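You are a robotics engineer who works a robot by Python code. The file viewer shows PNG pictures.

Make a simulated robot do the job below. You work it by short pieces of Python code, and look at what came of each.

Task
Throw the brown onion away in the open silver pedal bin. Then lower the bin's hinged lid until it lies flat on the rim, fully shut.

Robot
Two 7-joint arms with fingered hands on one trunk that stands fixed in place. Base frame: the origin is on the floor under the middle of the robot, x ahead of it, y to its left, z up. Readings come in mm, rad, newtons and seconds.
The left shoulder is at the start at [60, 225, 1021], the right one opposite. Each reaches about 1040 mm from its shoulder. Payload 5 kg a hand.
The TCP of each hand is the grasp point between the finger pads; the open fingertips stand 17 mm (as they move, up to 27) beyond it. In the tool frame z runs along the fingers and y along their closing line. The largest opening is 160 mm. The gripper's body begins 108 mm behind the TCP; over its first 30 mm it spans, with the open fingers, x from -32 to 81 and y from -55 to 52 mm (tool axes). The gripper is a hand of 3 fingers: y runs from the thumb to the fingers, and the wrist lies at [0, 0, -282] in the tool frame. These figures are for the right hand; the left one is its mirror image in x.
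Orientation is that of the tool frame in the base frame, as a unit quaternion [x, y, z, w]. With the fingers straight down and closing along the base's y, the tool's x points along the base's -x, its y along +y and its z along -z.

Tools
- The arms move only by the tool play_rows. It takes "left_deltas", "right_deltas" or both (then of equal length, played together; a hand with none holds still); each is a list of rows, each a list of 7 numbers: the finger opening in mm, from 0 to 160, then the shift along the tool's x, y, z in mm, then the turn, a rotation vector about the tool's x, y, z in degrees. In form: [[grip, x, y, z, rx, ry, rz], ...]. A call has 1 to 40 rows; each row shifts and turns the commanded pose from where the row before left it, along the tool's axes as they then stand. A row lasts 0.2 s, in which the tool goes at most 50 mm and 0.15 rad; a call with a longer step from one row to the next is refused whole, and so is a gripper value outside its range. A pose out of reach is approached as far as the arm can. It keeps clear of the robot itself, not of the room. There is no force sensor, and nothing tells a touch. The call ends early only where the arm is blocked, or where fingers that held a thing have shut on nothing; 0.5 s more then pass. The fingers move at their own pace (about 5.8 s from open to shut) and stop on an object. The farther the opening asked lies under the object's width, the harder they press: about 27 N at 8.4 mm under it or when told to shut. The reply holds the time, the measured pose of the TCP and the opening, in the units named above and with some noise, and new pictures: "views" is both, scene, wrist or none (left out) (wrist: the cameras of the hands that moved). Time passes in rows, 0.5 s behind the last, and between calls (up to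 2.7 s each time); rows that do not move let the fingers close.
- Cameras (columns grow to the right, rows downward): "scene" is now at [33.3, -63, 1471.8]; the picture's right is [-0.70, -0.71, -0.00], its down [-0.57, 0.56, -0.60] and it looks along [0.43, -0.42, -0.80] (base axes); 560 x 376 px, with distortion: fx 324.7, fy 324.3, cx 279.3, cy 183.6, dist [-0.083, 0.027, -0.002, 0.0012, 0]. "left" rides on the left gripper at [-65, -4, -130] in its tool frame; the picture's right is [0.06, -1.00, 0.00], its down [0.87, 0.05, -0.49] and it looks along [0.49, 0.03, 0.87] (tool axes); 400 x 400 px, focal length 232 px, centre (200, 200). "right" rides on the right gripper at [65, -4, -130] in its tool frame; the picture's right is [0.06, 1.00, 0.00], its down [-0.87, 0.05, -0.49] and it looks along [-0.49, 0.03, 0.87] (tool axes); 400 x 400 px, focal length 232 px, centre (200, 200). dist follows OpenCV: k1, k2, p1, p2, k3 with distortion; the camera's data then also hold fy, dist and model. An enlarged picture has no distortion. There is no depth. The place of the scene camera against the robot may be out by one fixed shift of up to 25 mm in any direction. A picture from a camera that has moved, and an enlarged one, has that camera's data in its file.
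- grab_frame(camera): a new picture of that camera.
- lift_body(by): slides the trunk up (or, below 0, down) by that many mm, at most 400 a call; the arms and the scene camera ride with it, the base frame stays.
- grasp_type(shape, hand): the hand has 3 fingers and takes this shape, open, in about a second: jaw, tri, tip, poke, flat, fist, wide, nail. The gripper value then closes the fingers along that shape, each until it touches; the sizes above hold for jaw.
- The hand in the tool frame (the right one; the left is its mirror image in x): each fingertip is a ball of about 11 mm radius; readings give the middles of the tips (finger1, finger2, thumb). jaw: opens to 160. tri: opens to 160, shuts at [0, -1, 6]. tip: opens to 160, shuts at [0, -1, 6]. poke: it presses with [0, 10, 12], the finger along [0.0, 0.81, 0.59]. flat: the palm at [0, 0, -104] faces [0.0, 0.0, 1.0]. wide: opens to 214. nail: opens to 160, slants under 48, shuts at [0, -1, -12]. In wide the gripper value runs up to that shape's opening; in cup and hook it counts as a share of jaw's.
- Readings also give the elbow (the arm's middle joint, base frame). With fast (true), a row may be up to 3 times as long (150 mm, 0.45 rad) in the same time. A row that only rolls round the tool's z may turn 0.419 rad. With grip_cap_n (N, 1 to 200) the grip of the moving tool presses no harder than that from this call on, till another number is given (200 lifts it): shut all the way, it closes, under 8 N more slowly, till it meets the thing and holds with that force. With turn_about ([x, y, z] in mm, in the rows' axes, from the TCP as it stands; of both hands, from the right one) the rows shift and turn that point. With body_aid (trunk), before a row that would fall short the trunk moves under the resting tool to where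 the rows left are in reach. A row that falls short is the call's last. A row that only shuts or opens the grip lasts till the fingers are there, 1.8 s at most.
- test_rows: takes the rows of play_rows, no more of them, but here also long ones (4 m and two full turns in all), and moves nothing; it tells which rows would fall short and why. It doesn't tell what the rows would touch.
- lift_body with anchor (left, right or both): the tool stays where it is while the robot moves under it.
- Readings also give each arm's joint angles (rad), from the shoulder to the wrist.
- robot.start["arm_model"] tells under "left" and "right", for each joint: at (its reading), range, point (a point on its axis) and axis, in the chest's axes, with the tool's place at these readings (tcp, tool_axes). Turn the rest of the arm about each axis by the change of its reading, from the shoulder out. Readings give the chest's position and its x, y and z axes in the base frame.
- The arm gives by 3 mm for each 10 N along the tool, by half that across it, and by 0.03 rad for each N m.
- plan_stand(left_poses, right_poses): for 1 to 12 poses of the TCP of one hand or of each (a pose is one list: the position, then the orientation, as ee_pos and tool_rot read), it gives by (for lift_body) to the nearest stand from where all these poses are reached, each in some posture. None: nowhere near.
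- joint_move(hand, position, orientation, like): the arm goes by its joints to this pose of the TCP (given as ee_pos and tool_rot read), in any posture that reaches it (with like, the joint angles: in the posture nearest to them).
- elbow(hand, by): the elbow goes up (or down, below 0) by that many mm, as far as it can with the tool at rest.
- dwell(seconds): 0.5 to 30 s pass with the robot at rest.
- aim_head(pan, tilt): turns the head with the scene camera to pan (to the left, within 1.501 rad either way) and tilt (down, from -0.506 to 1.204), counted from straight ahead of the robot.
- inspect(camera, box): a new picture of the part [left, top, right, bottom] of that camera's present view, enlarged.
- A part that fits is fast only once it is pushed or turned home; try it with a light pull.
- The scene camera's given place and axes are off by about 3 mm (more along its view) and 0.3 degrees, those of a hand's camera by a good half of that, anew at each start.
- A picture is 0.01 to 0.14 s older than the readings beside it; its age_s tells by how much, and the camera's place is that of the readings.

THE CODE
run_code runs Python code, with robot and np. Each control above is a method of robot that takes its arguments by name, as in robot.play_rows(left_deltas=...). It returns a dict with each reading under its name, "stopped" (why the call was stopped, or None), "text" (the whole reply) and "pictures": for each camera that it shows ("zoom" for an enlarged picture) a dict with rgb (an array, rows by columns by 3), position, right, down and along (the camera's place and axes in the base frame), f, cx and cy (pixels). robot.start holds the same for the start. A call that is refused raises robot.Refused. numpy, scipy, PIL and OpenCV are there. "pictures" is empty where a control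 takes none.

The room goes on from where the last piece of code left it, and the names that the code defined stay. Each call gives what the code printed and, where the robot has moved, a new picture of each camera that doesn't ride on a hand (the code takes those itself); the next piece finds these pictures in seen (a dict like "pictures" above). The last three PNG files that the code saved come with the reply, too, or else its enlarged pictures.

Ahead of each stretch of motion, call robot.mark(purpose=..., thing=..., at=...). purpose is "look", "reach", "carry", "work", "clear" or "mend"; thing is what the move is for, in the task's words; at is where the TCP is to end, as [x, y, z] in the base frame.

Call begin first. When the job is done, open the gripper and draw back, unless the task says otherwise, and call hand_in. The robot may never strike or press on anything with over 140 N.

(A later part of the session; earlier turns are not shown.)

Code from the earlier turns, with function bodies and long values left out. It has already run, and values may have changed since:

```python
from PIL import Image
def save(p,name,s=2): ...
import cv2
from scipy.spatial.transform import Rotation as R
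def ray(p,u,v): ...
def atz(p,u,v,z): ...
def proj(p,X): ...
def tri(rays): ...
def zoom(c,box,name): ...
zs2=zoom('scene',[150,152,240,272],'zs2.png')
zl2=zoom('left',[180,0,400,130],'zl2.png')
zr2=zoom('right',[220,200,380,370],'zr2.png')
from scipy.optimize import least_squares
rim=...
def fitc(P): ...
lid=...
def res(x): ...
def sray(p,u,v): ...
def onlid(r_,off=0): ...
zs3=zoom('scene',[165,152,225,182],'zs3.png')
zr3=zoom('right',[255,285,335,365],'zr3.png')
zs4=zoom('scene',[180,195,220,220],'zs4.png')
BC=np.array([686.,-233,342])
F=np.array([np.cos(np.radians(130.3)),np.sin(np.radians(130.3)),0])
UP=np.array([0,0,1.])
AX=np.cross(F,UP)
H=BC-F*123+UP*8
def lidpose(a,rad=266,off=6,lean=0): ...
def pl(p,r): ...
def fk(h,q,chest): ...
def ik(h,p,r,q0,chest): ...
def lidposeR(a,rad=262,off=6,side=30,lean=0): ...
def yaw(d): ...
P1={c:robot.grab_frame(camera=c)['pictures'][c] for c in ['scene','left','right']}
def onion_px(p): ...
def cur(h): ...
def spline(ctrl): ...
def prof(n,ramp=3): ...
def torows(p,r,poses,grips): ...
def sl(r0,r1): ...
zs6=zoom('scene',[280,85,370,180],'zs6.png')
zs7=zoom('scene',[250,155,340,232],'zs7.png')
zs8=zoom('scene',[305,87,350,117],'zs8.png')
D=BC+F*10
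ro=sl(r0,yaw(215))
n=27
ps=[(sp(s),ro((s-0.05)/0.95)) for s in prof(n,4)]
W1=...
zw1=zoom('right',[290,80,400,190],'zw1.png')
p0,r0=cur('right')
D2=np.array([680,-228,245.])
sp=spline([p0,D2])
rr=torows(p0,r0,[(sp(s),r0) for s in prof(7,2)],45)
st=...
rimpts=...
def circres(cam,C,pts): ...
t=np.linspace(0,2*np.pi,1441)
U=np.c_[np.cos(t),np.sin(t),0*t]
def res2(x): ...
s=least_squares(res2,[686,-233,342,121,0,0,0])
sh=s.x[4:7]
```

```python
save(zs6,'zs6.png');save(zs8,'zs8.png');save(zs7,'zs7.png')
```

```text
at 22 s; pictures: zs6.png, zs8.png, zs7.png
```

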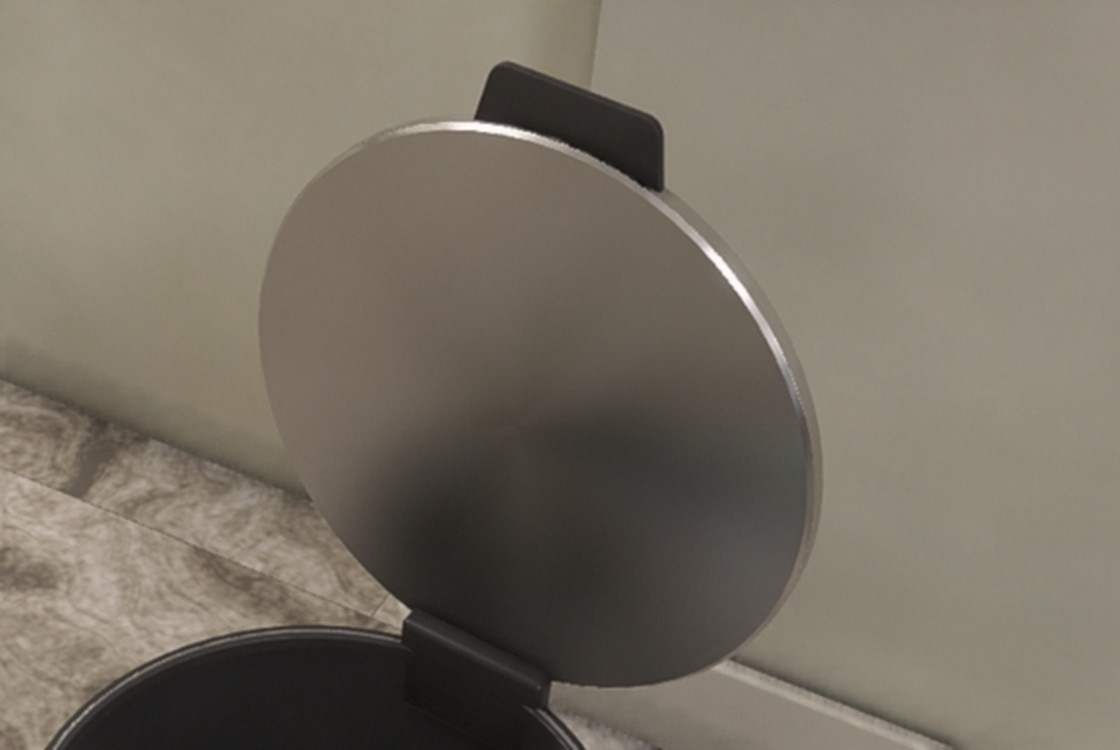

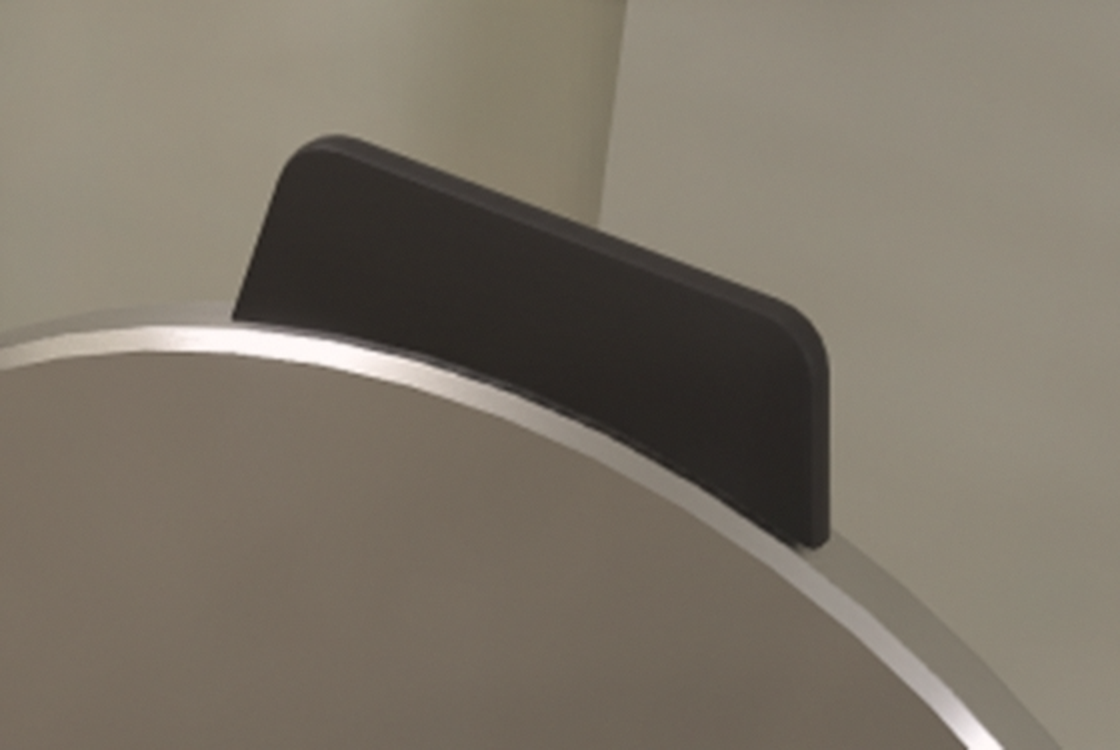

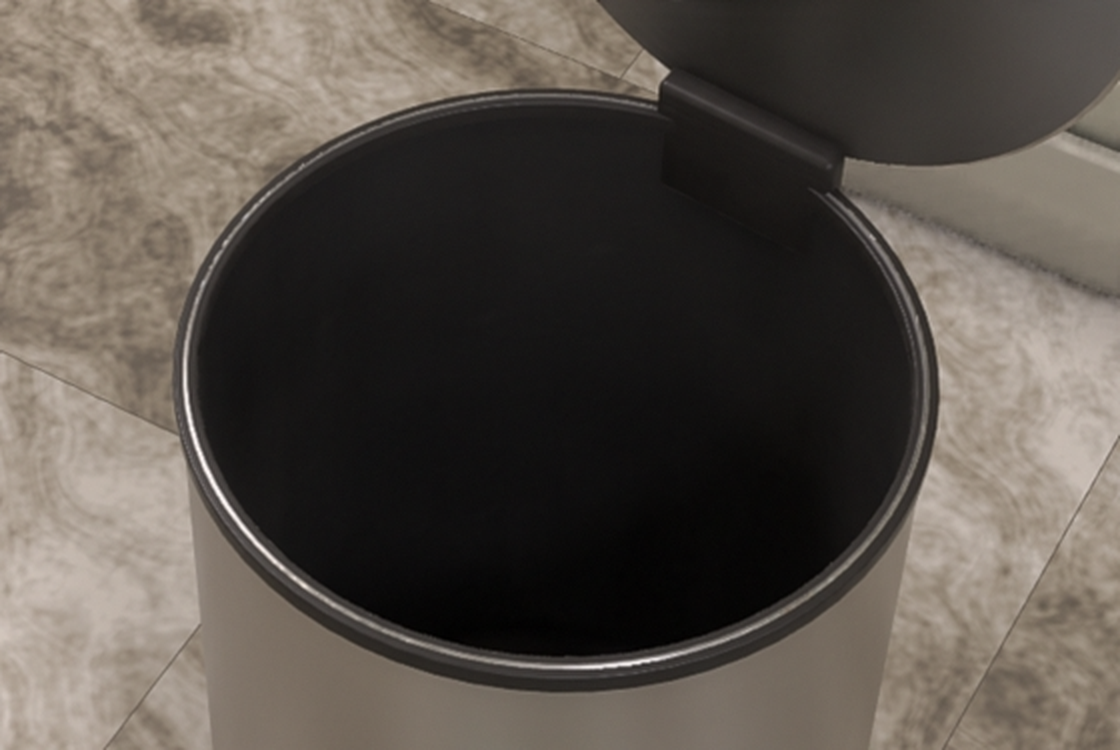

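```python
lidpts=[(zs2,1,np.array(lid['s'])/2),(zl2,0,np.array(lid['l'])/2),(zr2,0,np.array(lid['r'])/2),
(zs6,1,np.array([(259,320),(272,245),(310,180),(365,141),(450,125),(540,138),(620,174),(700,240),(765,325),(800,410),(812,490),(797,575),(755,640),(690,677),(600,687),(385,591),(320,515),(275,420)])/2),
(W1,0,np.array([(798,122),(770,157),(742,203)])/2)]
def res3(x):
    nn=np.array([np.cos(x[3])*np.cos(x[4]),np.sin(x[3])*np.cos(x[4]),np.sin(x[4])]);e1=np.cross(nn,UP);e1/=np.linalg.norm(e1);e2=np.cross(nn,e1)
    C=x[:3]+x[5]*(np.outer(U[:,0],e1)+np.outer(U[:,1],e2));out=[]
    for cam,sc,pts in lidpts: out+=circres(cam,C-sc*sh,pts)
    return np.array(out)
s3=least_squares(res3,[769,-334,476,2.27,.07,124],x_scale=[1,1,1,.01,.01,1]);x=s3.x;print(x,np.degrees(x[3:5]),np.std(s3.fun))
lc=x[:3];NL=np.array([np.cos(x[3])*np.cos(x[4]),np.sin(x[3])*np.cos(x[4]),np.sin(x[4])])
def onlid(r_,off=0):
    o,d=r_;return o+d*((lc-NL*off-o)@NL)/(d@NL)
BC=np.array([684.1,-232.8,343.2]);F=np.array([np.cos(np.radians(130.6)),np.sin(np.radians(130.6)),0]);AX=np.cross(F,UP)
def bf(X): return np.array([(X-BC)@F,(X-BC)@AX,X[2]])
print('lid centre',bf(lc))
for q in [(297,138),(812,325),(812,548),(232,320),(555,230)]:
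    print(q,[bf(onlid(sray(zs8,q[0]/2,q[1]/2),o)).round(1) for o in (0,3)])
print('edge',bf(onlid(sray(zs8,525/2,388/2),1)))
print('block',bf(atz(zw1,256,103,355)),bf(atz(zw1,294,100,355)))
print('rim outer',[np.linalg.norm((atz(W1,u/2,v/2,342)-BC)[:2]).round(1) for u,v in [(151,230),(410,498),(706,170)]])
```

```text
[ 767.53 -333.55  473.79    2.28    0.06  123.44] [130.88   3.44] 0.5500425642584941
lid centre [-130.79   -2.22  473.79]
(297, 138) [array([-139.4,   29.8,  619.7]), array([-142.3,   31.3,  617.6])]
(812, 325) [array([-139.7,  -35.5,  620.2]), array([-142.6,  -34.3,  618.1])]
(812, 548) [array([-138.2,  -40.4,  593.7]), array([-141. ,  -39.2,  591.5])]
(232, 320) [array([-137.9,   35. ,  594.5]), array([-140.7,   36.5,  592.3])]
(555, 230) [array([-139.6,   -3.4,  620.1]), array([-142.5,   -2. ,  618. ])]
edge [-139.32   -2.3   599.12]
block [-117.7    30.83  355.  ] [-125.87   31.16  355.  ]
rim outer [np.float64(121.9), np.float64(122.6), np.float64(123.9)]
at 22 s; pictures: none, as the robot has not moved
```

```python
def wf(f,a,z): return np.array([BC[0],BC[1],0])+F*f+AX*a+UP*z
H=wf(-125,-2,349);A0=93.8;SIDE=56
def LP(a,rad=263,off=4,lat=-16,back=0):
    p_,r_=lidposeR(a,rad,off,SIDE);return p_+AX*lat-r_.apply([0,0,back]),r_
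def handpts(p_,r_,g):
    h=g/2+11;S=[]
    for x_,sg in((15,1),(-15,1),(0,-1)):
        for y_,z_,rad in((h,6,11),(h+22,-18,14),(h+38,-52,17),(45,-100,17)):S.append((x_,sg*y_,z_,rad))
    S+=[(0,25,-135,36),(0,-25,-135,36),(65,-4,-135,25),(0,0,-200,45),(0,0,-282,60)]
    S=np.array(S,float);return p_+r_.apply(S[:,:3]),S[:,3]
def obst(a):
    a=np.radians(a);er=F*np.cos(a)+UP*np.sin(a);en=-F*np.sin(a)+UP*np.cos(a);O=[]
    for o in(-3,10):
        for rad in np.arange(4,125,10): O.append(H+er*125+en*o+rad*(np.outer(U[::16,0],er)+np.outer(U[::16,1],AX)))
    O.append(np.array([H+er*q+AX*l+en*2 for q in(255,262,270) for l in np.arange(-36,37,6)]))
    for z in(343,330,300,270,240):O.append(wf(0,0,z)+120*U[::8])
    return np.vstack(O)
def clear(p_,r_,g,a=A0):
    c,rad=handpts(p_,r_,g);return (np.linalg.norm(c[:,None]-obst(a)[None],axis=2).min(1)-rad).min()
p0,r0=cur('right');pp,rp=LP(A0,back=48);print(bf(pp))
sp=spline([p0,wf(3,0,430),wf(-10,-40,600),wf(-95,-95,672),pp]);ro=sl(r0,rp)
ps=[(sp(s_),ro((s_-0.2)/0.72)) for s_ in prof(17,3)]
gs=np.linspace(72,42,17)
for q,g in zip(ps,gs):print(bf(q[0]).round(),round(clear(*q,g)))
rr=torows(p0,r0,ps,42)
arc=[LP(A0)]+[LP(a) for a in np.linspace(A0,0,15)[1:]]+[LP(0,rad=300),LP(0,rad=320,off=40)]
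print(robot.test_rows(right_deltas=torows(p0,r0,ps+arc,42))['text'])
```

```text
[-148.4   -62.35  641.01]
[  5.   1. 254.] 13
[  5.   1. 272.] 15
[  4.  -0. 299.] 16
[  3.  -1. 335.] 28
[  2.  -4. 371.] 30
[  1.  -7. 407.] 32
[ -2. -11. 443.] 32
[ -5. -17. 479.] 32
[-11. -24. 514.] 30
[-19. -34. 548.] 25
[-30. -46. 580.] 32
[-46. -59. 610.] 33
[-68. -71. 635.] 39
[-99. -77. 651.] 37
[-125.  -73.  650.] 32
[-141.  -66.  645.] 32
[-148.  -62.  641.] 30
rows 17 max step 36.2 0.097
rows 34 max step 48.0 0.117
every row is in reach
right fingertips at the last pose, as now bent (base frame): [[543.0, -81.0, 441.0], [547.0, -111.0, 441.0], [544.0, -96.0, 338.0]]
at 22 s; pictures: scene
```

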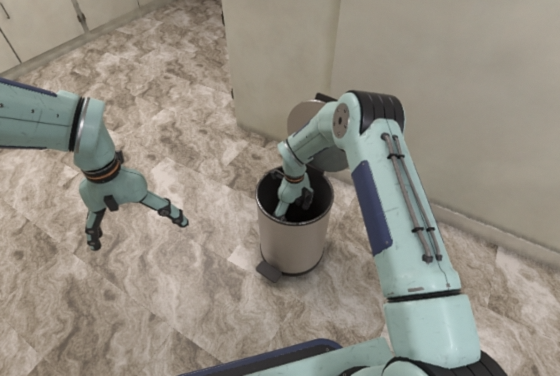

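```python
robot.mark(purpose="reach",thing="bin's hinged lid",at=[float(v) for v in LP(A0)[0]])
st=robot.play_rows(right_deltas=rr,views='wrist')
print(st['text']);W3=st['pictures']['right'];print(bf(cur('right')[0]))
def overlay(p,a,name,s=2,shift=0):
    im=cv2.resize(p['rgb'],None,fx=s,fy=s,interpolation=cv2.INTER_CUBIC)
    a=np.radians(a);er=F*np.cos(a)+UP*np.sin(a);en=-F*np.sin(a)+UP*np.cos(a)
    T=np.array([H+er*q+AX*l for q,l in((244,38),(270,33),(270,-33),(244,-38))])
    cv2.polylines(im,[(proj(p,T-shift)*s).astype(np.int32)],False,(255,0,0),1)
    C=H+er*125-en*3+123.5*(np.outer(U[::12,0],er)+np.outer(U[::12,1],AX))
    for q in proj(p,C-shift)*s: cv2.circle(im,(int(q[0]),int(q[1])),1,(0,255,0),-1)
    Image.fromarray(im).save(name)
overlay(W3,A0,'right.png')
zw3=zoom('right',[140,100,270,230],'zw3.png');save(zw3,'zw3.png')
```

```text
t: 26.0
left_ee_pos: [500.1, 170.9, 560.2]
left_tool_rot: [0.0, 1.0, 0.0, 0.0]
left_grip_width: 160.0
left_shape: jaw
left_fingertips: [[-14.9, 91.1, 6.3], [14.4, 91.1, 6.2], [-0.5, -92.3, 5.2]]
left_joint angles: [-0.689, 0.435, -0.569, 2.025, -0.41, 0.941, 1.593]
left_elbow: [226.8, 240.7, 1057.3]
right_ee_pos: [734.6, -389.1, 640.8]
right_tool_rot: [0.834, 0.292, 0.427, -0.191]
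right_grip_width: 41.9
right_shape: jaw
right_fingertips: [[15.1, 31.2, 7.1], [-14.4, 31.7, 7.8], [0.0, -33.2, 5.0]]
right_joint angles: [0.925, 0.607, 0.677, 1.487, 0.145, 0.824, -0.101]
right_elbow: [232.3, -509.0, 920.1]
right joints allow a turn about the tool's z of: [3.665, -3.665]
trunk travel left (down, up): [-79.0, 511.0]
chest position: [-0.3, -0.1, 690.2]
chest axes: [[1.0, -0.0001, 0.0], [0.0001, 1.0, 0.0001], [0.0, -0.0001, 1.0]]
head pan, tilt: [-0.251, 0.85]
[-151.54  -63.37  640.8 ]
zw3.png (400, 400, 3) {'position': array([ 683.4, -437.1,  768. ]), 'right': array([ 0.68, -0.73, -0.02]), 'down': array([-0.66, -0.6 , -0.44]), 'along': array([ 0.31,  0.31, -0.9 ]), 'f': 712.2, 'cx': 184.6, 'cy': 307.7, 'age_s': 0.037}
at 26 s; pictures: scene, right.png, zw3.png
```

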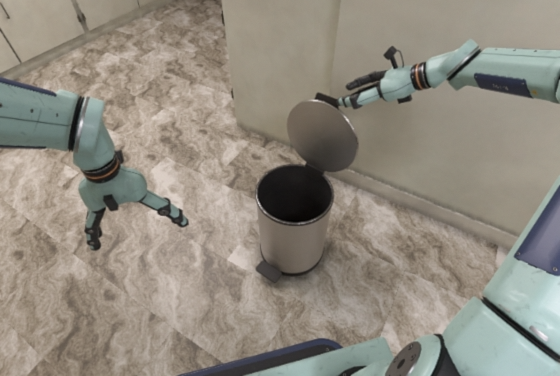

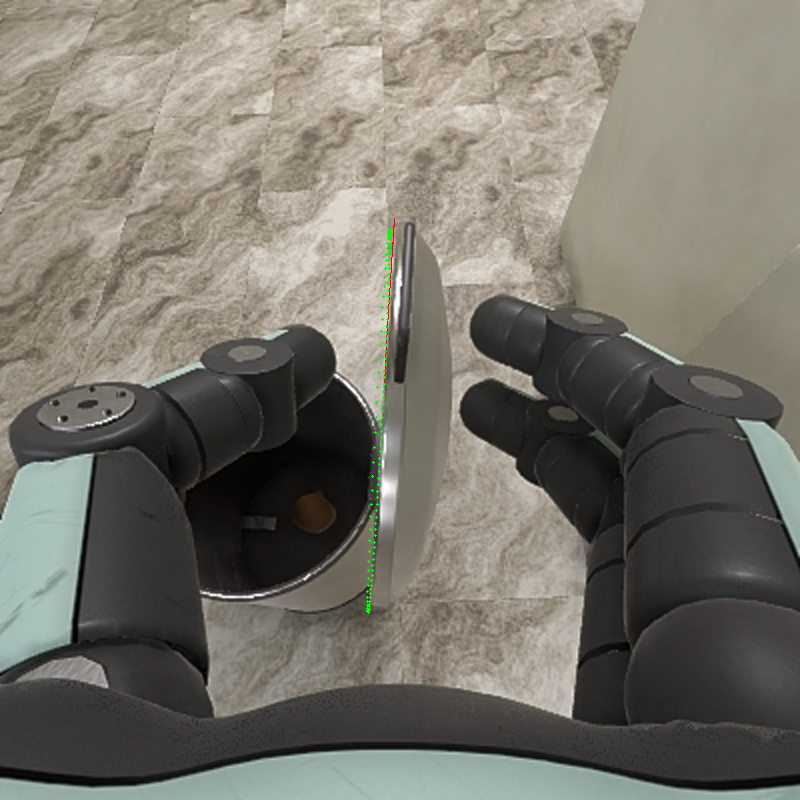

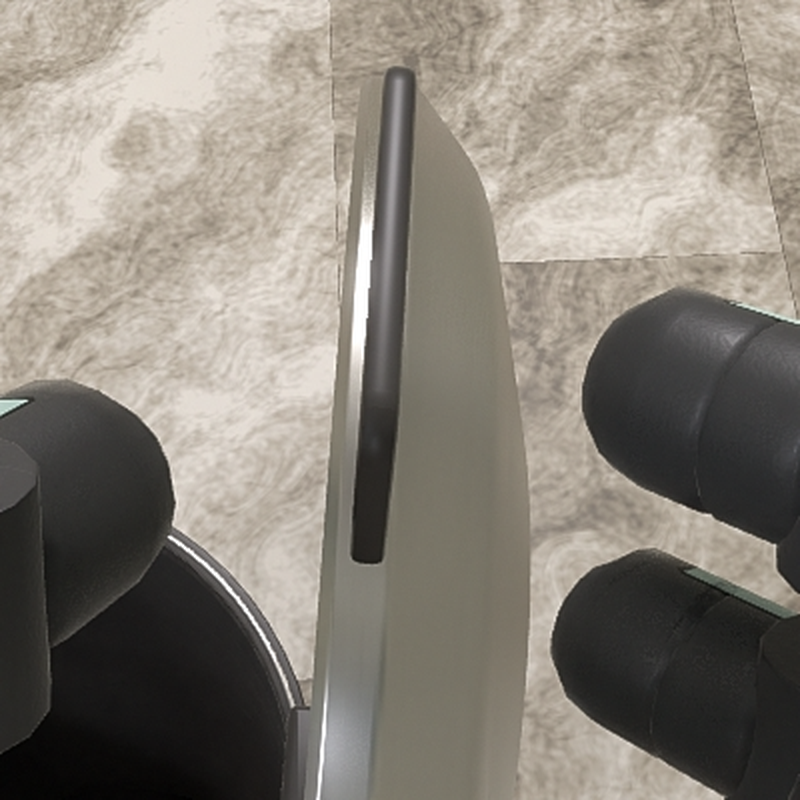

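```python
for a_,b_ in [((386,69),(297,143)),((364,405),(808,328)),((351,560),(812,548))]:
    X,e=tri([ray(zw3,a_[0]/2,a_[1]/2),sray(zs8,b_[0]/2,b_[1]/2)]);b=bf(X);print(b,np.round(e,1),np.hypot(b[0]+125,b[2]-349),np.degrees(np.arctan2(b[2]-349,b[0]+125)))
zs9=zoom('scene',[305,70,395,130],'zs9.png')
p0,r0=cur('right');tips=p0+r0.apply(st['right_fingertips'])
im=cv2.resize(zs9['rgb'],None,fx=2,fy=2,interpolation=cv2.INTER_CUBIC)
for T,q in zip(tips,proj(zs9,tips-sh)*2):
    cv2.circle(im,(int(q[0]),int(q[1])),int(2*11*zs9['f']/((T-sh-zs9['position'])@zs9['along'])),(255,0,0),1)
Image.fromarray(im).save('zs9.png')
```

```text
[-147.73   34.18  613.23] [0.2 0.2] 265.20533417228484 94.91676522416492
[-146.95  -30.36  615.68] [2.1 2.1] 267.57823010527284 94.70589560960299
[-144.91  -36.91  588.95] [0.8 0.8] 240.7773162163254 94.74221559387618
zs9.png (375, 560, 3) {'position': array([  61.7,  -23.6, 1148.8]), 'right': array([-0.25, -0.97, -0.  ]), 'down': array([-0.73,  0.19, -0.66]), 'along': array([ 0.64, -0.16, -0.75]), 'f': 1973.4, 'cx': -155.8, 'cy': 702.2, 'age_s': 0.038}
at 26 s; pictures: zs9.png
```

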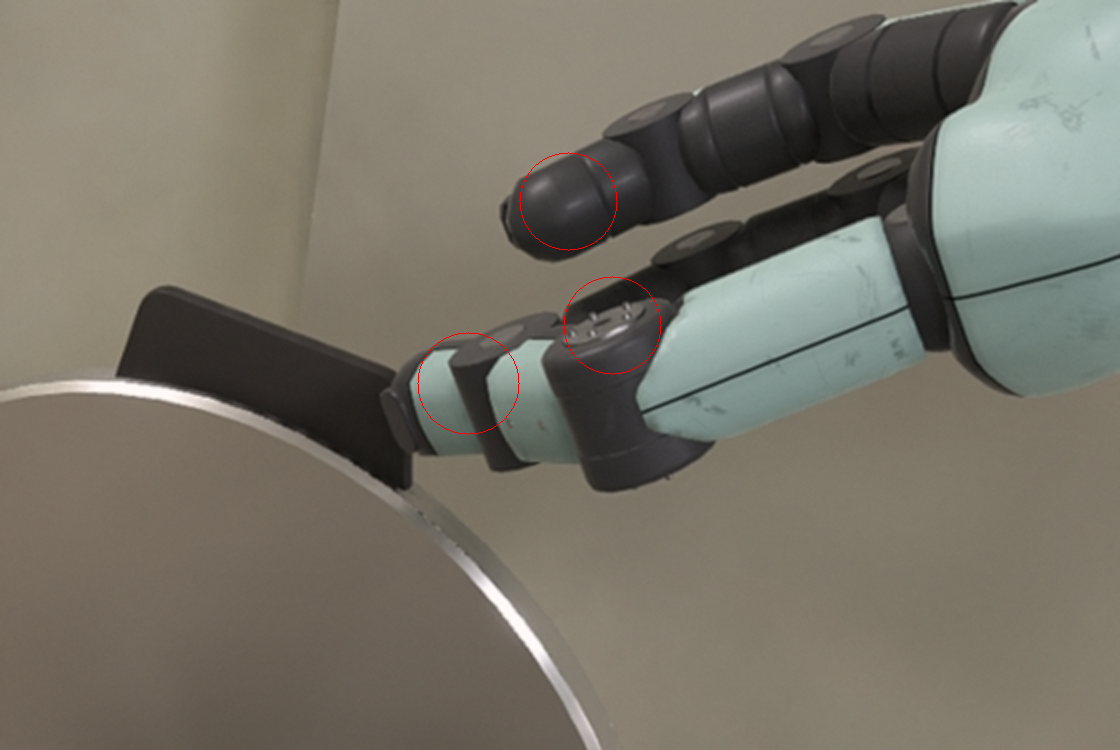

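```python
A0=94.8
def LP(a,rad=262,off=3.5,lat=-14,back=0):
    p_,r_=lidposeR(a,rad,off,SIDE);return p_+AX*lat-r_.apply([0,0,back]),r_
pg,rg=LP(A0)
st=robot.grab_frame(camera='right') if False else st
g=robot.grab_frame(camera='right');print({k:g[k] for k in g if 'right_ee' in k or 'right_tool' in k})
if 'right_ee_pos' in g: st=g
p0,r0=cur('right');print(bf(p0),bf(pp),bf(pg))
print(robot.test_rows(right_deltas=[[42,0,0,0,0,0,0]])['text']);print(pp+rp.apply(st['right_fingertips']),p0+r0.apply(st['right_fingertips']))
```

```text
{}
[-151.54  -63.37  640.8 ] [-148.4   -62.35  641.01] [-150.67  -20.56  612.85]
every row is in reach
right fingertips at the last pose, as now bent (base frame): [[766.0, -402.0, 647.0], [752.0, -412.0, 622.0], [716.0, -359.0, 640.0]]
[[ 764.84 -400.8   647.47]
 [ 752.01 -410.28  622.64]
 [ 714.8  -358.07  640.42]] [[ 766.18 -403.77  647.09]
 [ 753.21 -413.31  622.35]
 [ 716.01 -361.15  640.29]]
at 26 s; pictures: scene
```

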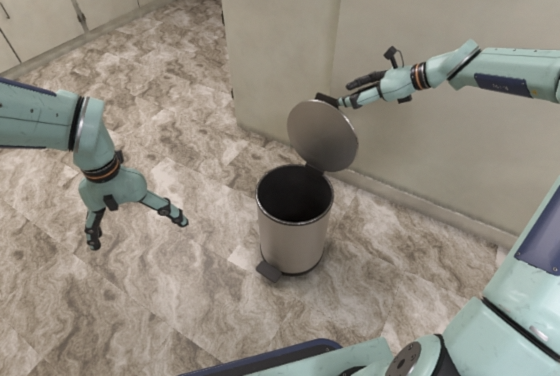

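```python
pc=pp+np.array([0.8,-1.3,-0.5]);sp=spline([pc,pg]);ro=sl(r0,rg)
rr=torows(pc,r0,[(sp(s_),ro(s_)) for s_ in prof(4,1)],[36,32,28,24])+[[9,0,0,0,0,0,0]]
robot.mark(purpose="reach",thing="bin's hinged lid",at=[float(v) for v in pg])
st=robot.play_rows(right_deltas=rr,grip_cap_n=8,views='wrist')
print(st['text']);print(bf(cur('right')[0]),bf(pg),np.degrees((cur('right')[1]*rg.inv()).as_rotvec()))
zw4=zoom('right',[120,100,280,260],'zw4.png');save(zw4,'zw4.png')
zs10=zoom('scene',[290,75,380,135],'zs10.png');save(zs10,'zs10.png')
```

```text
rows 4 max step 16.8 0.005
t: 28.7
left_ee_pos: [500.2, 170.9, 560.1]
left_tool_rot: [0.0, 1.0, 0.0, 0.0]
left_grip_width: 160.0
left_shape: jaw
left_fingertips: [[-14.9, 91.1, 6.3], [14.4, 91.1, 6.2], [-0.5, -92.3, 5.2]]
left_joint angles: [-0.689, 0.435, -0.569, 2.023, -0.41, 0.942, 1.593]
left_elbow: [226.8, 240.7, 1057.3]
right_ee_pos: [767.7, -361.0, 612.7]
right_tool_rot: [0.832, 0.287, 0.431, -0.199]
right_grip_width: 8.6
right_shape: jaw
right_fingertips: [[14.4, 15.0, 6.5], [-14.3, 15.3, 5.3], [0.8, -15.8, 4.8]]
right_joint angles: [0.843, 0.698, 0.649, 1.443, 0.152, 0.75, -0.063]
right_elbow: [264.1, -508.5, 893.8]
right joints allow a turn about the tool's z of: [3.665, -3.665]
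trunk travel left (down, up): [-79.0, 511.0]
chest position: [-0.2, -0.2, 690.2]
chest axes: [[1.0, 0.0, -0.0001], [0.0, 1.0, 0.0001], [0.0001, -0.0001, 1.0]]
head pan, tilt: [-0.251, 0.85]
[-151.74  -19.95  612.7 ] [-150.67  -20.56  612.85] [ 0.36 -0.41  0.  ]
zw4.png (400, 400, 3) {'position': array([ 714.5, -413. ,  741.3]), 'right': array([ 0.67, -0.74, -0.03]), 'down': array([-0.67, -0.59, -0.46]), 'along': array([ 0.32,  0.33, -0.89]), 'f': 578.7, 'cx': 200.0, 'cy': 250.0, 'age_s': 0.023}
zs10.png (375, 560, 3) {'position': array([  61.9,  -23.7, 1148.7]), 'right': array([-0.25, -0.97, -0.  ]), 'down': array([-0.73,  0.19, -0.66]), 'along': array([ 0.64, -0.16, -0.75]), 'f': 1982.0, 'cx': -64.4, 'cy': 672.7, 'age_s': 0.024}
at 29 s; pictures: scene, zw4.png, zs10.png
```

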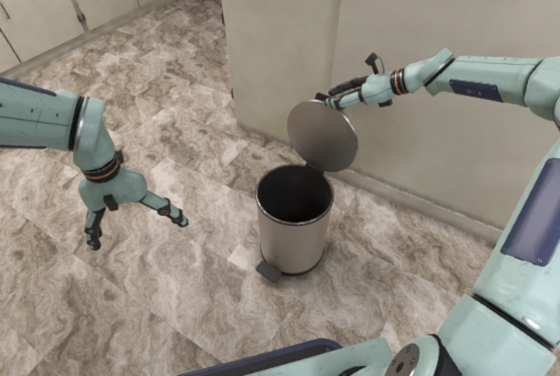

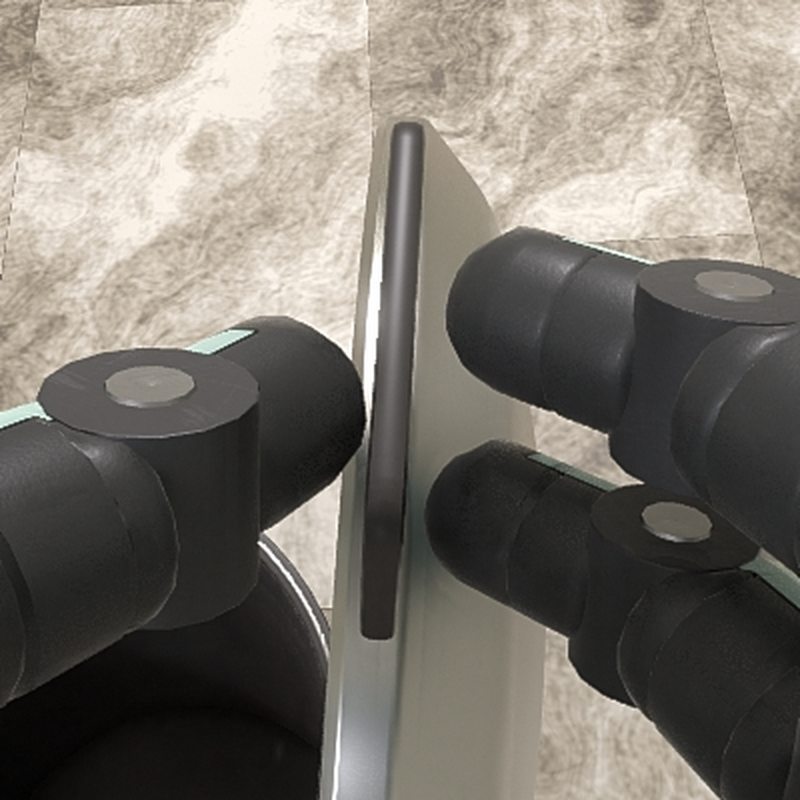

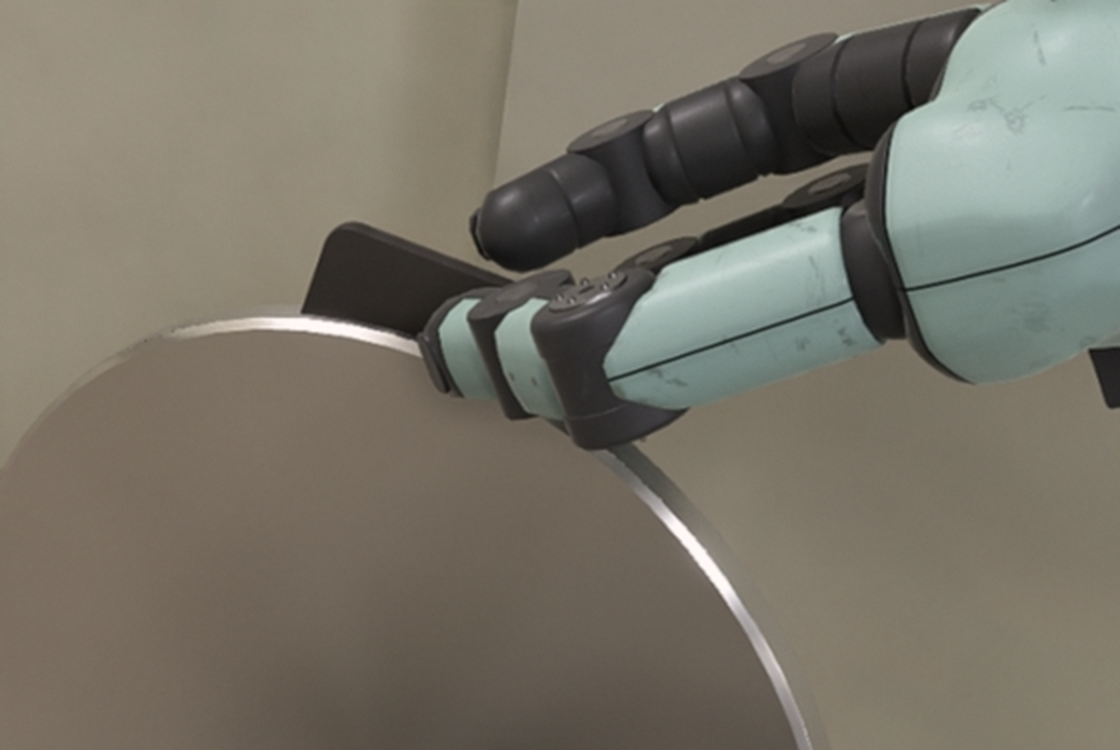

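```python
A1=6
ps=[LP(A0+(A1-A0)*s_) for s_ in prof(22,3)]
rr=torows(pg,rg,ps,9)
t_=robot.test_rows(right_deltas=rr)['text'];print(t_)
if t_.startswith('every row'):
    robot.mark(purpose="work",thing="bin's hinged lid",at=[float(v) for v in LP(0)[0]])
    st=robot.play_rows(right_deltas=rr,views='wrist')
    print(st['text']);print(bf(cur('right')[0]),bf(ps[-1][0]),np.degrees((cur('right')[1]*ps[-1][1].inv()).as_rotvec()))
    W5=st['pictures']['right'];overlay(W5,A1,'right.png')
    zw5=zoom('right',[120,100,280,260],'zw5.png');save(zw5,'zw5.png')
    zs11=zoom('scene',[230,150,350,260],'zs11.png');save(zs11,'zs11.png')
```

```text
rows 22 max step 21.6 0.082
every row is in reach
right fingertips at the last pose, as now bent (base frame): [[585.0, -126.0, 398.0], [588.0, -155.0, 395.0], [583.0, -138.0, 366.0]]
t: 33.5
left_ee_pos: [500.2, 171.0, 560.1]
left_tool_rot: [0.0, 1.0, 0.0, 0.0]
left_grip_width: 160.0
left_shape: jaw
left_fingertips: [[-14.9, 91.1, 6.3], [14.4, 91.1, 6.2], [-0.5, -92.3, 5.2]]
left_joint angles: [-0.689, 0.435, -0.569, 2.023, -0.41, 0.942, 1.593]
left_elbow: [226.8, 240.7, 1057.3]
right_ee_pos: [578.9, -139.2, 382.0]
right_tool_rot: [0.508, 0.522, 0.533, 0.432]
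right_grip_width: 8.5
right_shape: jaw
right_fingertips: [[15.3, 15.2, 7.1], [-14.3, 15.3, 5.3], [0.8, -15.8, 4.8]]
right_joint angles: [0.785, 1.536, 0.419, 2.3, -0.012, -2.072, -0.321]
right_elbow: [356.3, -475.3, 573.8]
right joints allow a turn about the tool's z of: [4.363, -4.014]
trunk travel left (down, up): [-79.0, 511.0]
chest position: [-0.2, -0.1, 690.2]
chest axes: [[1.0, 0.0, -0.0001], [0.0, 1.0, 0.0], [0.0001, 0.0, 1.0]]
head pan, tilt: [-0.251, 0.85]
[139.53 -18.96 382.  ] [138.26 -20.56 380.19] [ 0.21  0.1  -0.  ]
zw5.png (400, 400, 3) {'position': array([443.2, -89.2, 392.5]), 'right': array([ 0.06, -0.02,  1.  ]), 'down': array([-0.39, -0.92,  0.  ]), 'along': array([ 0.92, -0.39, -0.06]), 'f': 578.7, 'cx': 200.0, 'cy': 250.0, 'age_s': 0.044}
zs11.png (375, 560, 3) {'position': array([  61.9,  -23.6, 1148.8]), 'right': array([-0.25, -0.97,  0.  ]), 'down': array([-0.73,  0.19, -0.66]), 'along': array([ 0.64, -0.16, -0.75]), 'f': 1098.1, 'cx': 243.4, 'cy': 114.1, 'age_s': 0.045}
at 34 s; pictures: scene, right.png, zw5.png, zs11.png
```

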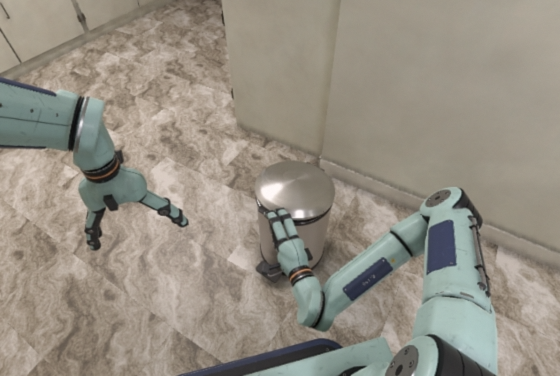

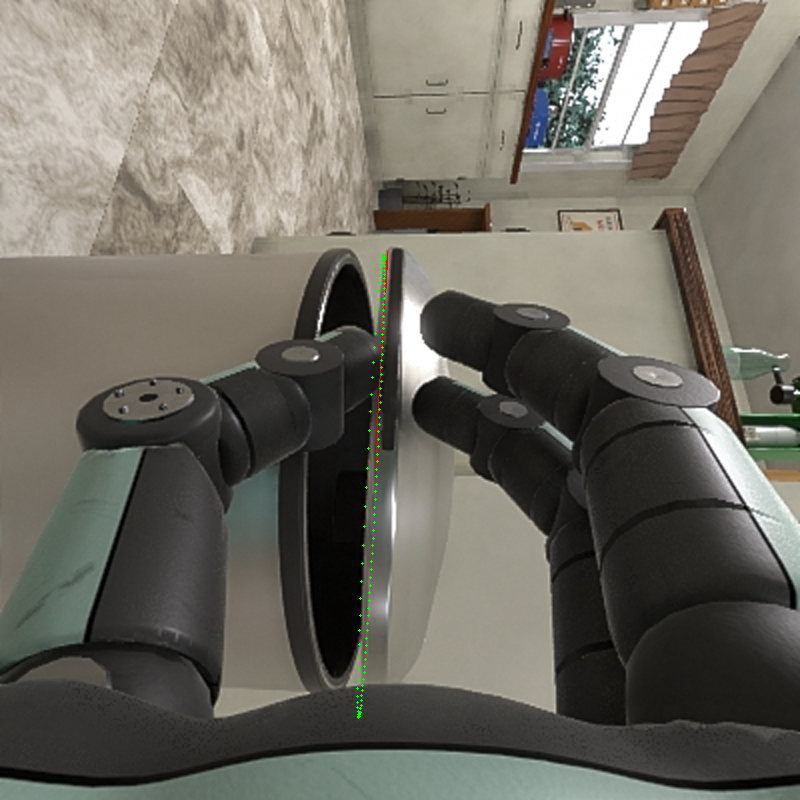

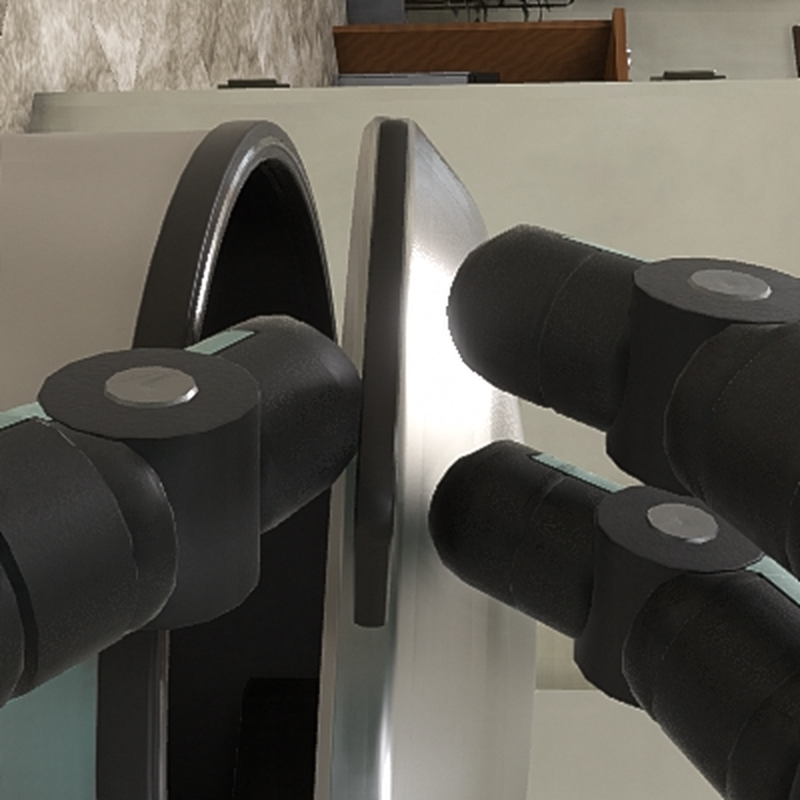

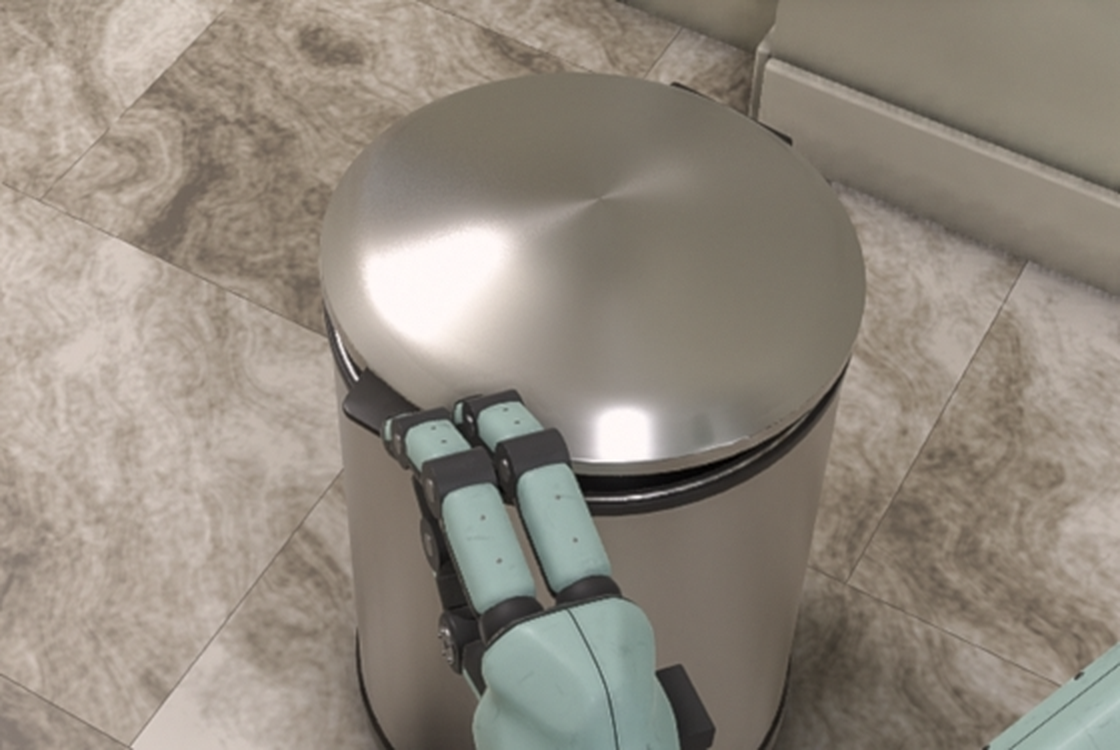

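```python
pa,ra=LP(A1);A2=-0.6
ps=[LP(A1+(A2-A1)*s_) for s_ in (0.25,0.55,0.78,0.92,1)]
rr=torows(pa,ra,ps,9)
robot.mark(purpose="work",thing="bin's hinged lid",at=[float(v) for v in ps[-1][0]])
st=robot.play_rows(right_deltas=rr,views='wrist')
print(st['stopped'],st['right_grip_width'],bf(cur('right')[0]),bf(ps[-1][0]))
save(st['pictures']['right'],'right.png')
zw6=zoom('right',[120,100,280,260],'zw6.png');save(zw6,'zw6.png')
```

```text
rows 5 max step 9.2 0.035
None 8.7 [141.83 -18.57 353.1 ] [140.1  -20.56 349.72]
zw6.png (400, 400, 3) {'position': array([440.6, -87.2, 347.2]), 'right': array([-0.01,  0.07,  1.  ]), 'down': array([-0.39, -0.92,  0.05]), 'along': array([ 0.92, -0.39,  0.04]), 'f': 578.7, 'cx': 200.0, 'cy': 250.0, 'age_s': 0.046}
at 35 s; pictures: scene, right.png, zw6.png
```

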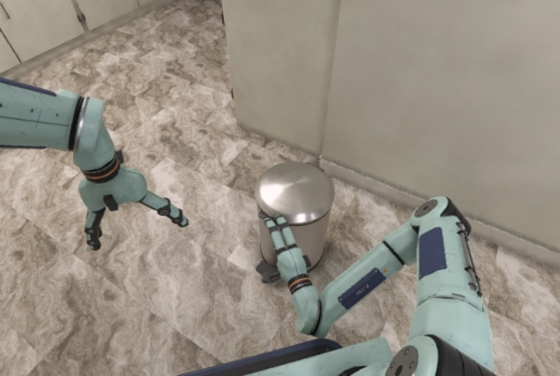

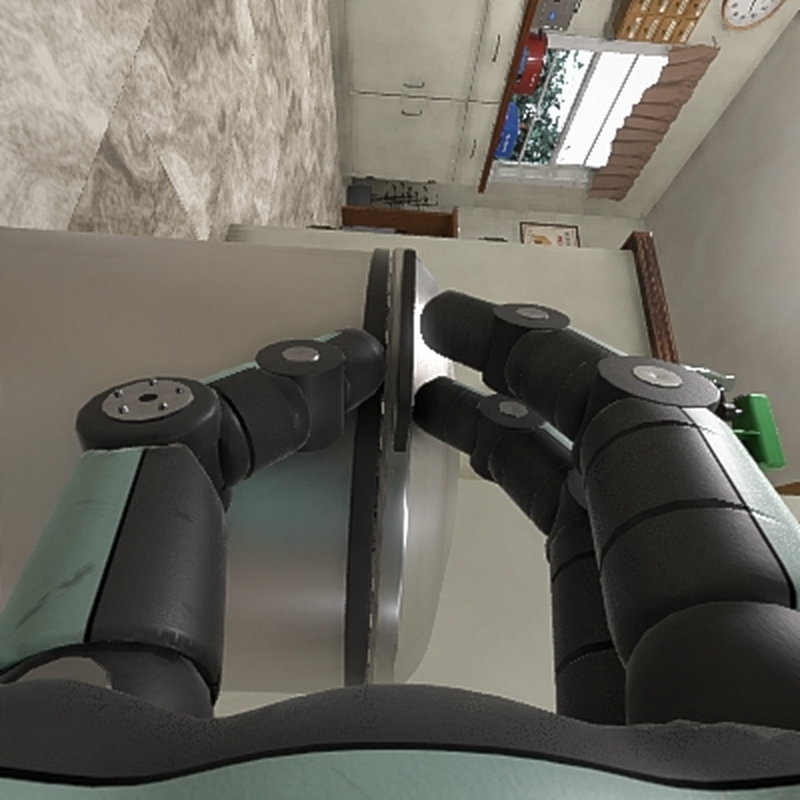

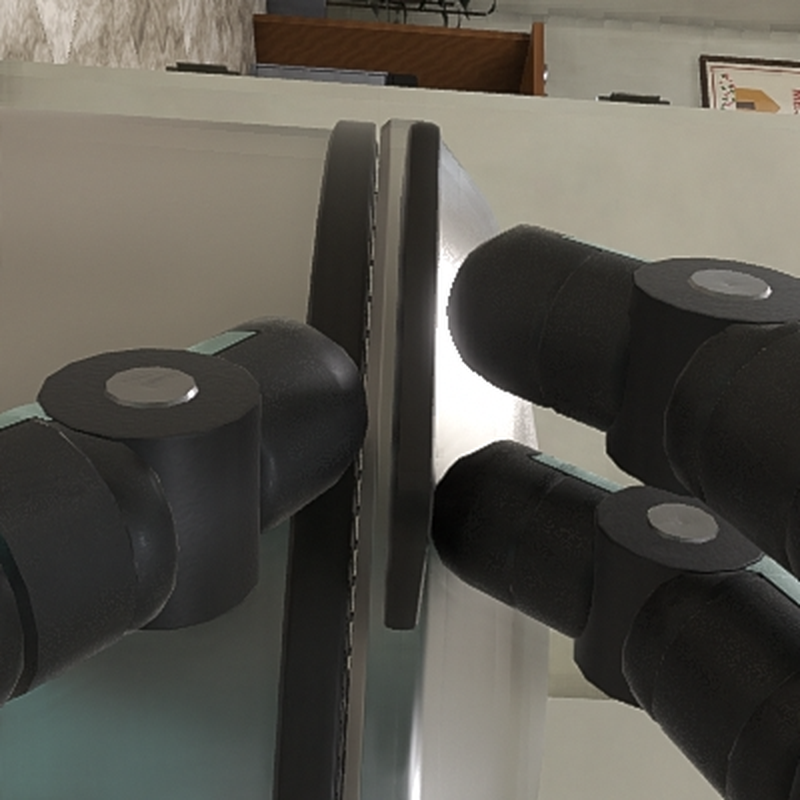

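```python
pa,ra=LP(A2);zt=ra.apply([0,0,1])
pe=pa+F*65-zt*45+UP*55
sp=spline([pa,pa+F*25-zt*18+UP*3,pa+F*55-zt*38+UP*8,pe])
ps=[(sp(s_),ra) for s_ in prof(8,3)];print([bf(q[0]).round() for q in ps])
rr=torows(pa,ra,ps,60)
t_=robot.test_rows(right_deltas=rr)['text'];print(t_)
if t_.startswith('every row'):
    robot.mark(purpose="clear",thing="bin's hinged lid",at=[float(v) for v in pe])
    st=robot.play_rows(right_deltas=rr,views='wrist')
    print(st['stopped'],st['right_grip_width'],bf(cur('right')[0]))
    save(st['pictures']['right'],'right.png')
    zs12=zoom('scene',[230,150,350,290],'zs12.png');overlay(zs12,0,'zs12.png',2,sh)
```

```text
[array([146., -23., 350.]), array([157., -28., 351.]), array([173., -34., 354.]), array([194., -43., 361.]), array([213., -51., 374.]), array([223., -55., 388.]), array([228., -57., 399.]), array([230., -58., 404.])]
rows 8 max step 24.0 0.0
right hand would fall short: row 8 (row 8: the arm would meet the robot's body; short by 5.0 mm and 0.0 rad; the last pose is in reach with the trunk moved by 50.0 mm; with body_aid the robot looks for a place from which the rows are in reach)
right fingertips at the last pose, as now bent (base frame): [[496.0, -79.0, 421.0], [499.0, -109.0, 421.0], [496.0, -94.0, 390.0]]
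at 35 s; pictures: scene
```

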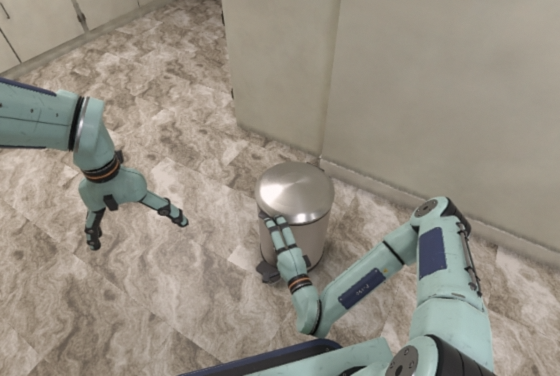

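```python
pe=pa+F*90-AX*5+UP*30;re=R.from_euler('z',20,degrees=True)*ra;ro=sl(ra,re)
sp=spline([pa,pa+F*30-AX*6+UP*3,pa+F*65-AX*8+UP*5,pe])
ps=[(sp(s_),ro(s_**1.4)) for s_ in prof(8,3)];print([(bf(q[0]).round(),round(clear(*q,20,0))) for q in ps])
rr=torows(pa,ra,ps,60)
t_=robot.test_rows(right_deltas=rr)['text'];print(t_)
if t_.startswith('every row'):
    robot.mark(purpose="clear",thing="bin's hinged lid",at=[float(v) for v in pe])
    st=robot.play_rows(right_deltas=rr,views='wrist')
    print(st['stopped'],st['right_grip_width'],bf(cur('right')[0]))
    save(st['pictures']['right'],'right.png')
    zs12=zoom('scene',[230,150,350,290],'zs12.png');overlay(zs12,0,'zs12.png',2,sh)
```

```text
[(array([145., -21., 350.]), 4), (array([154., -23., 351.]), 10), (array([169., -25., 353.]), 13), (array([188., -26., 357.]), 27), (array([206., -27., 363.]), 45), (array([219., -27., 370.]), 60), (array([227., -26., 376.]), 69), (array([230., -26., 380.]), 73)]
rows 8 max step 19.5 0.08
every row is in reach
right fingertips at the last pose, as now bent (base frame): [[515.0, -57.0, 397.0], [528.0, -84.0, 397.0], [521.0, -71.0, 366.0]]
None 59.3 [230.73 -23.64 380.9 ]
zs12.png (375, 560, 3) {'position': array([  61.9,  -23.6, 1148.7]), 'right': array([-0.25, -0.97,  0.  ]), 'down': array([-0.73,  0.19, -0.66]), 'along': array([ 0.64, -0.16, -0.75]), 'f': 859.3, 'cx': 251.3, 'cy': 89.3, 'age_s': 0.031}
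at 37 s; pictures: scene, right.png, zs12.png
```

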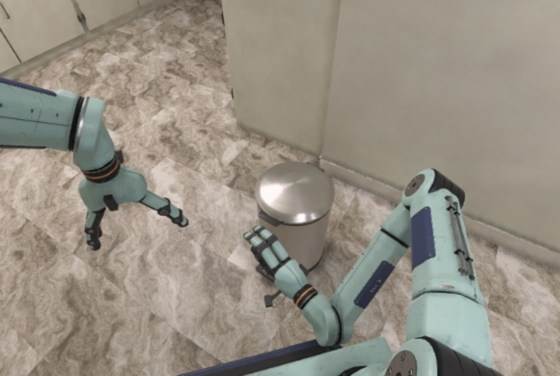

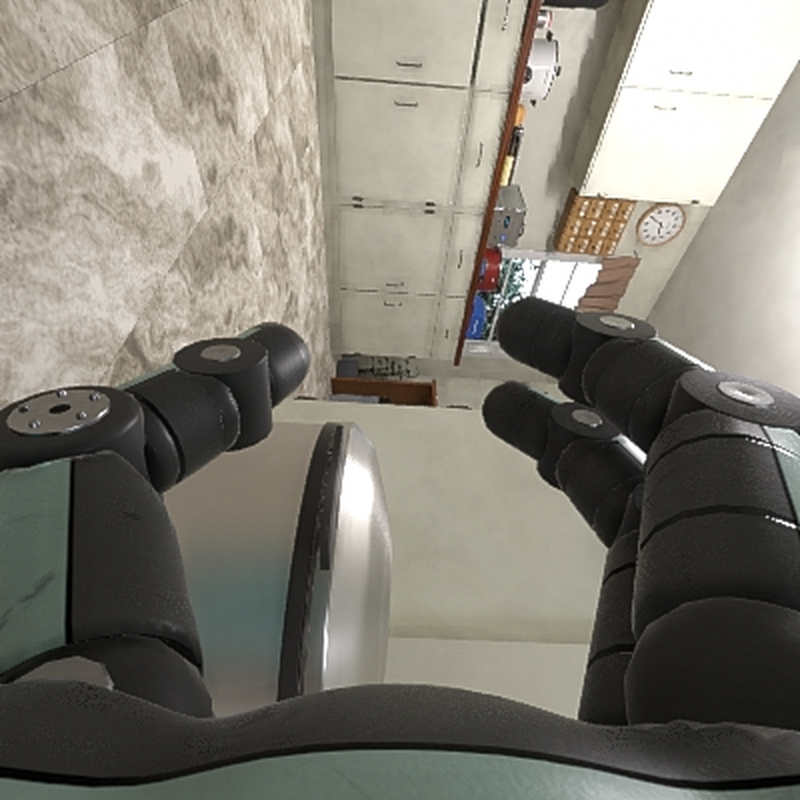

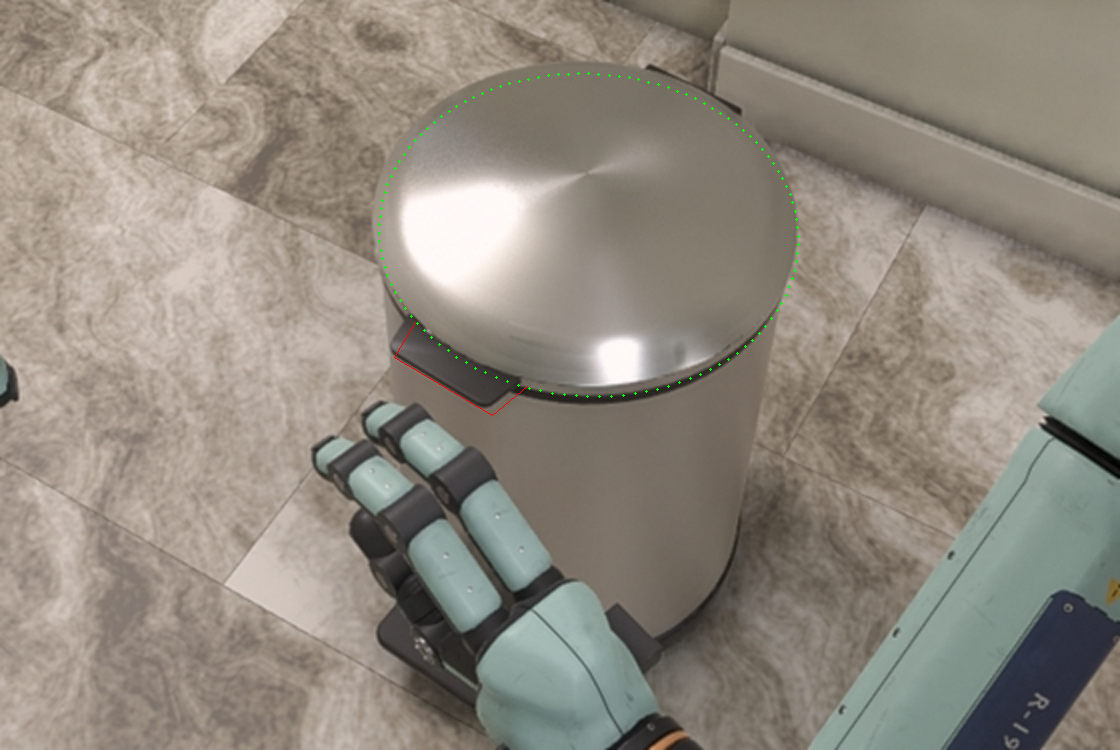

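```python
z=zoom('right',[95,200,245,350],'zw7.png');Image.fromarray(np.rot90(z['rgb'])).resize((800,800),Image.LANCZOS).save('zw7.png')
```

```text
zw7.png (400, 400, 3) {'position': array([368.8, -72.5, 375.8]), 'right': array([-0.04,  0.06,  1.  ]), 'down': array([-0.06, -1.  ,  0.06]), 'along': array([ 1.  , -0.05,  0.04]), 'f': 617.3, 'cx': 280.0, 'cy': 0.0, 'age_s': 0.031}
at 37 s; pictures: zw7.png
```

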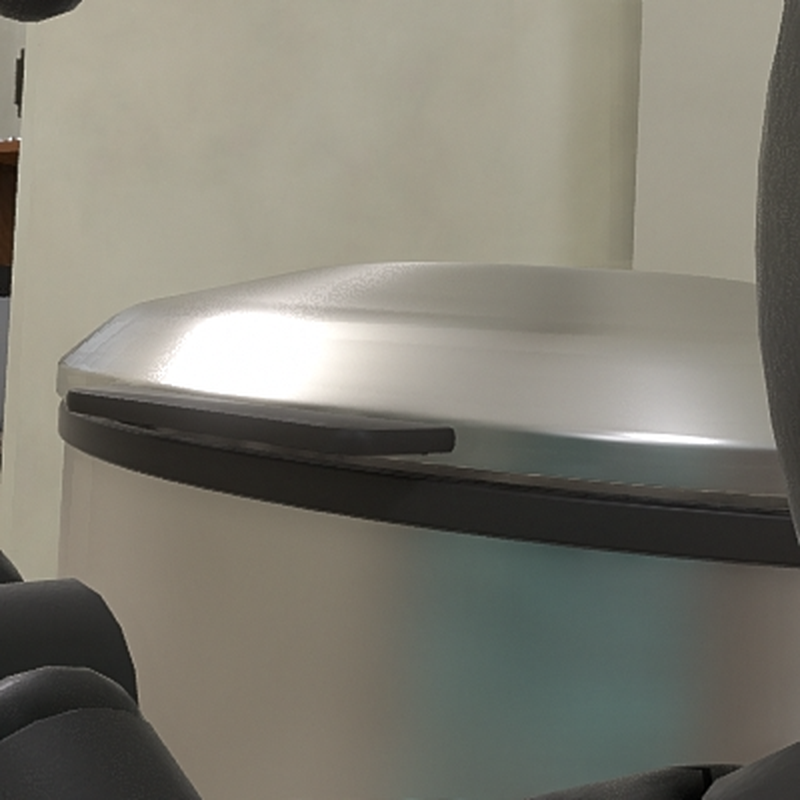

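Request:
hand_in()

```text
Handed in.
```

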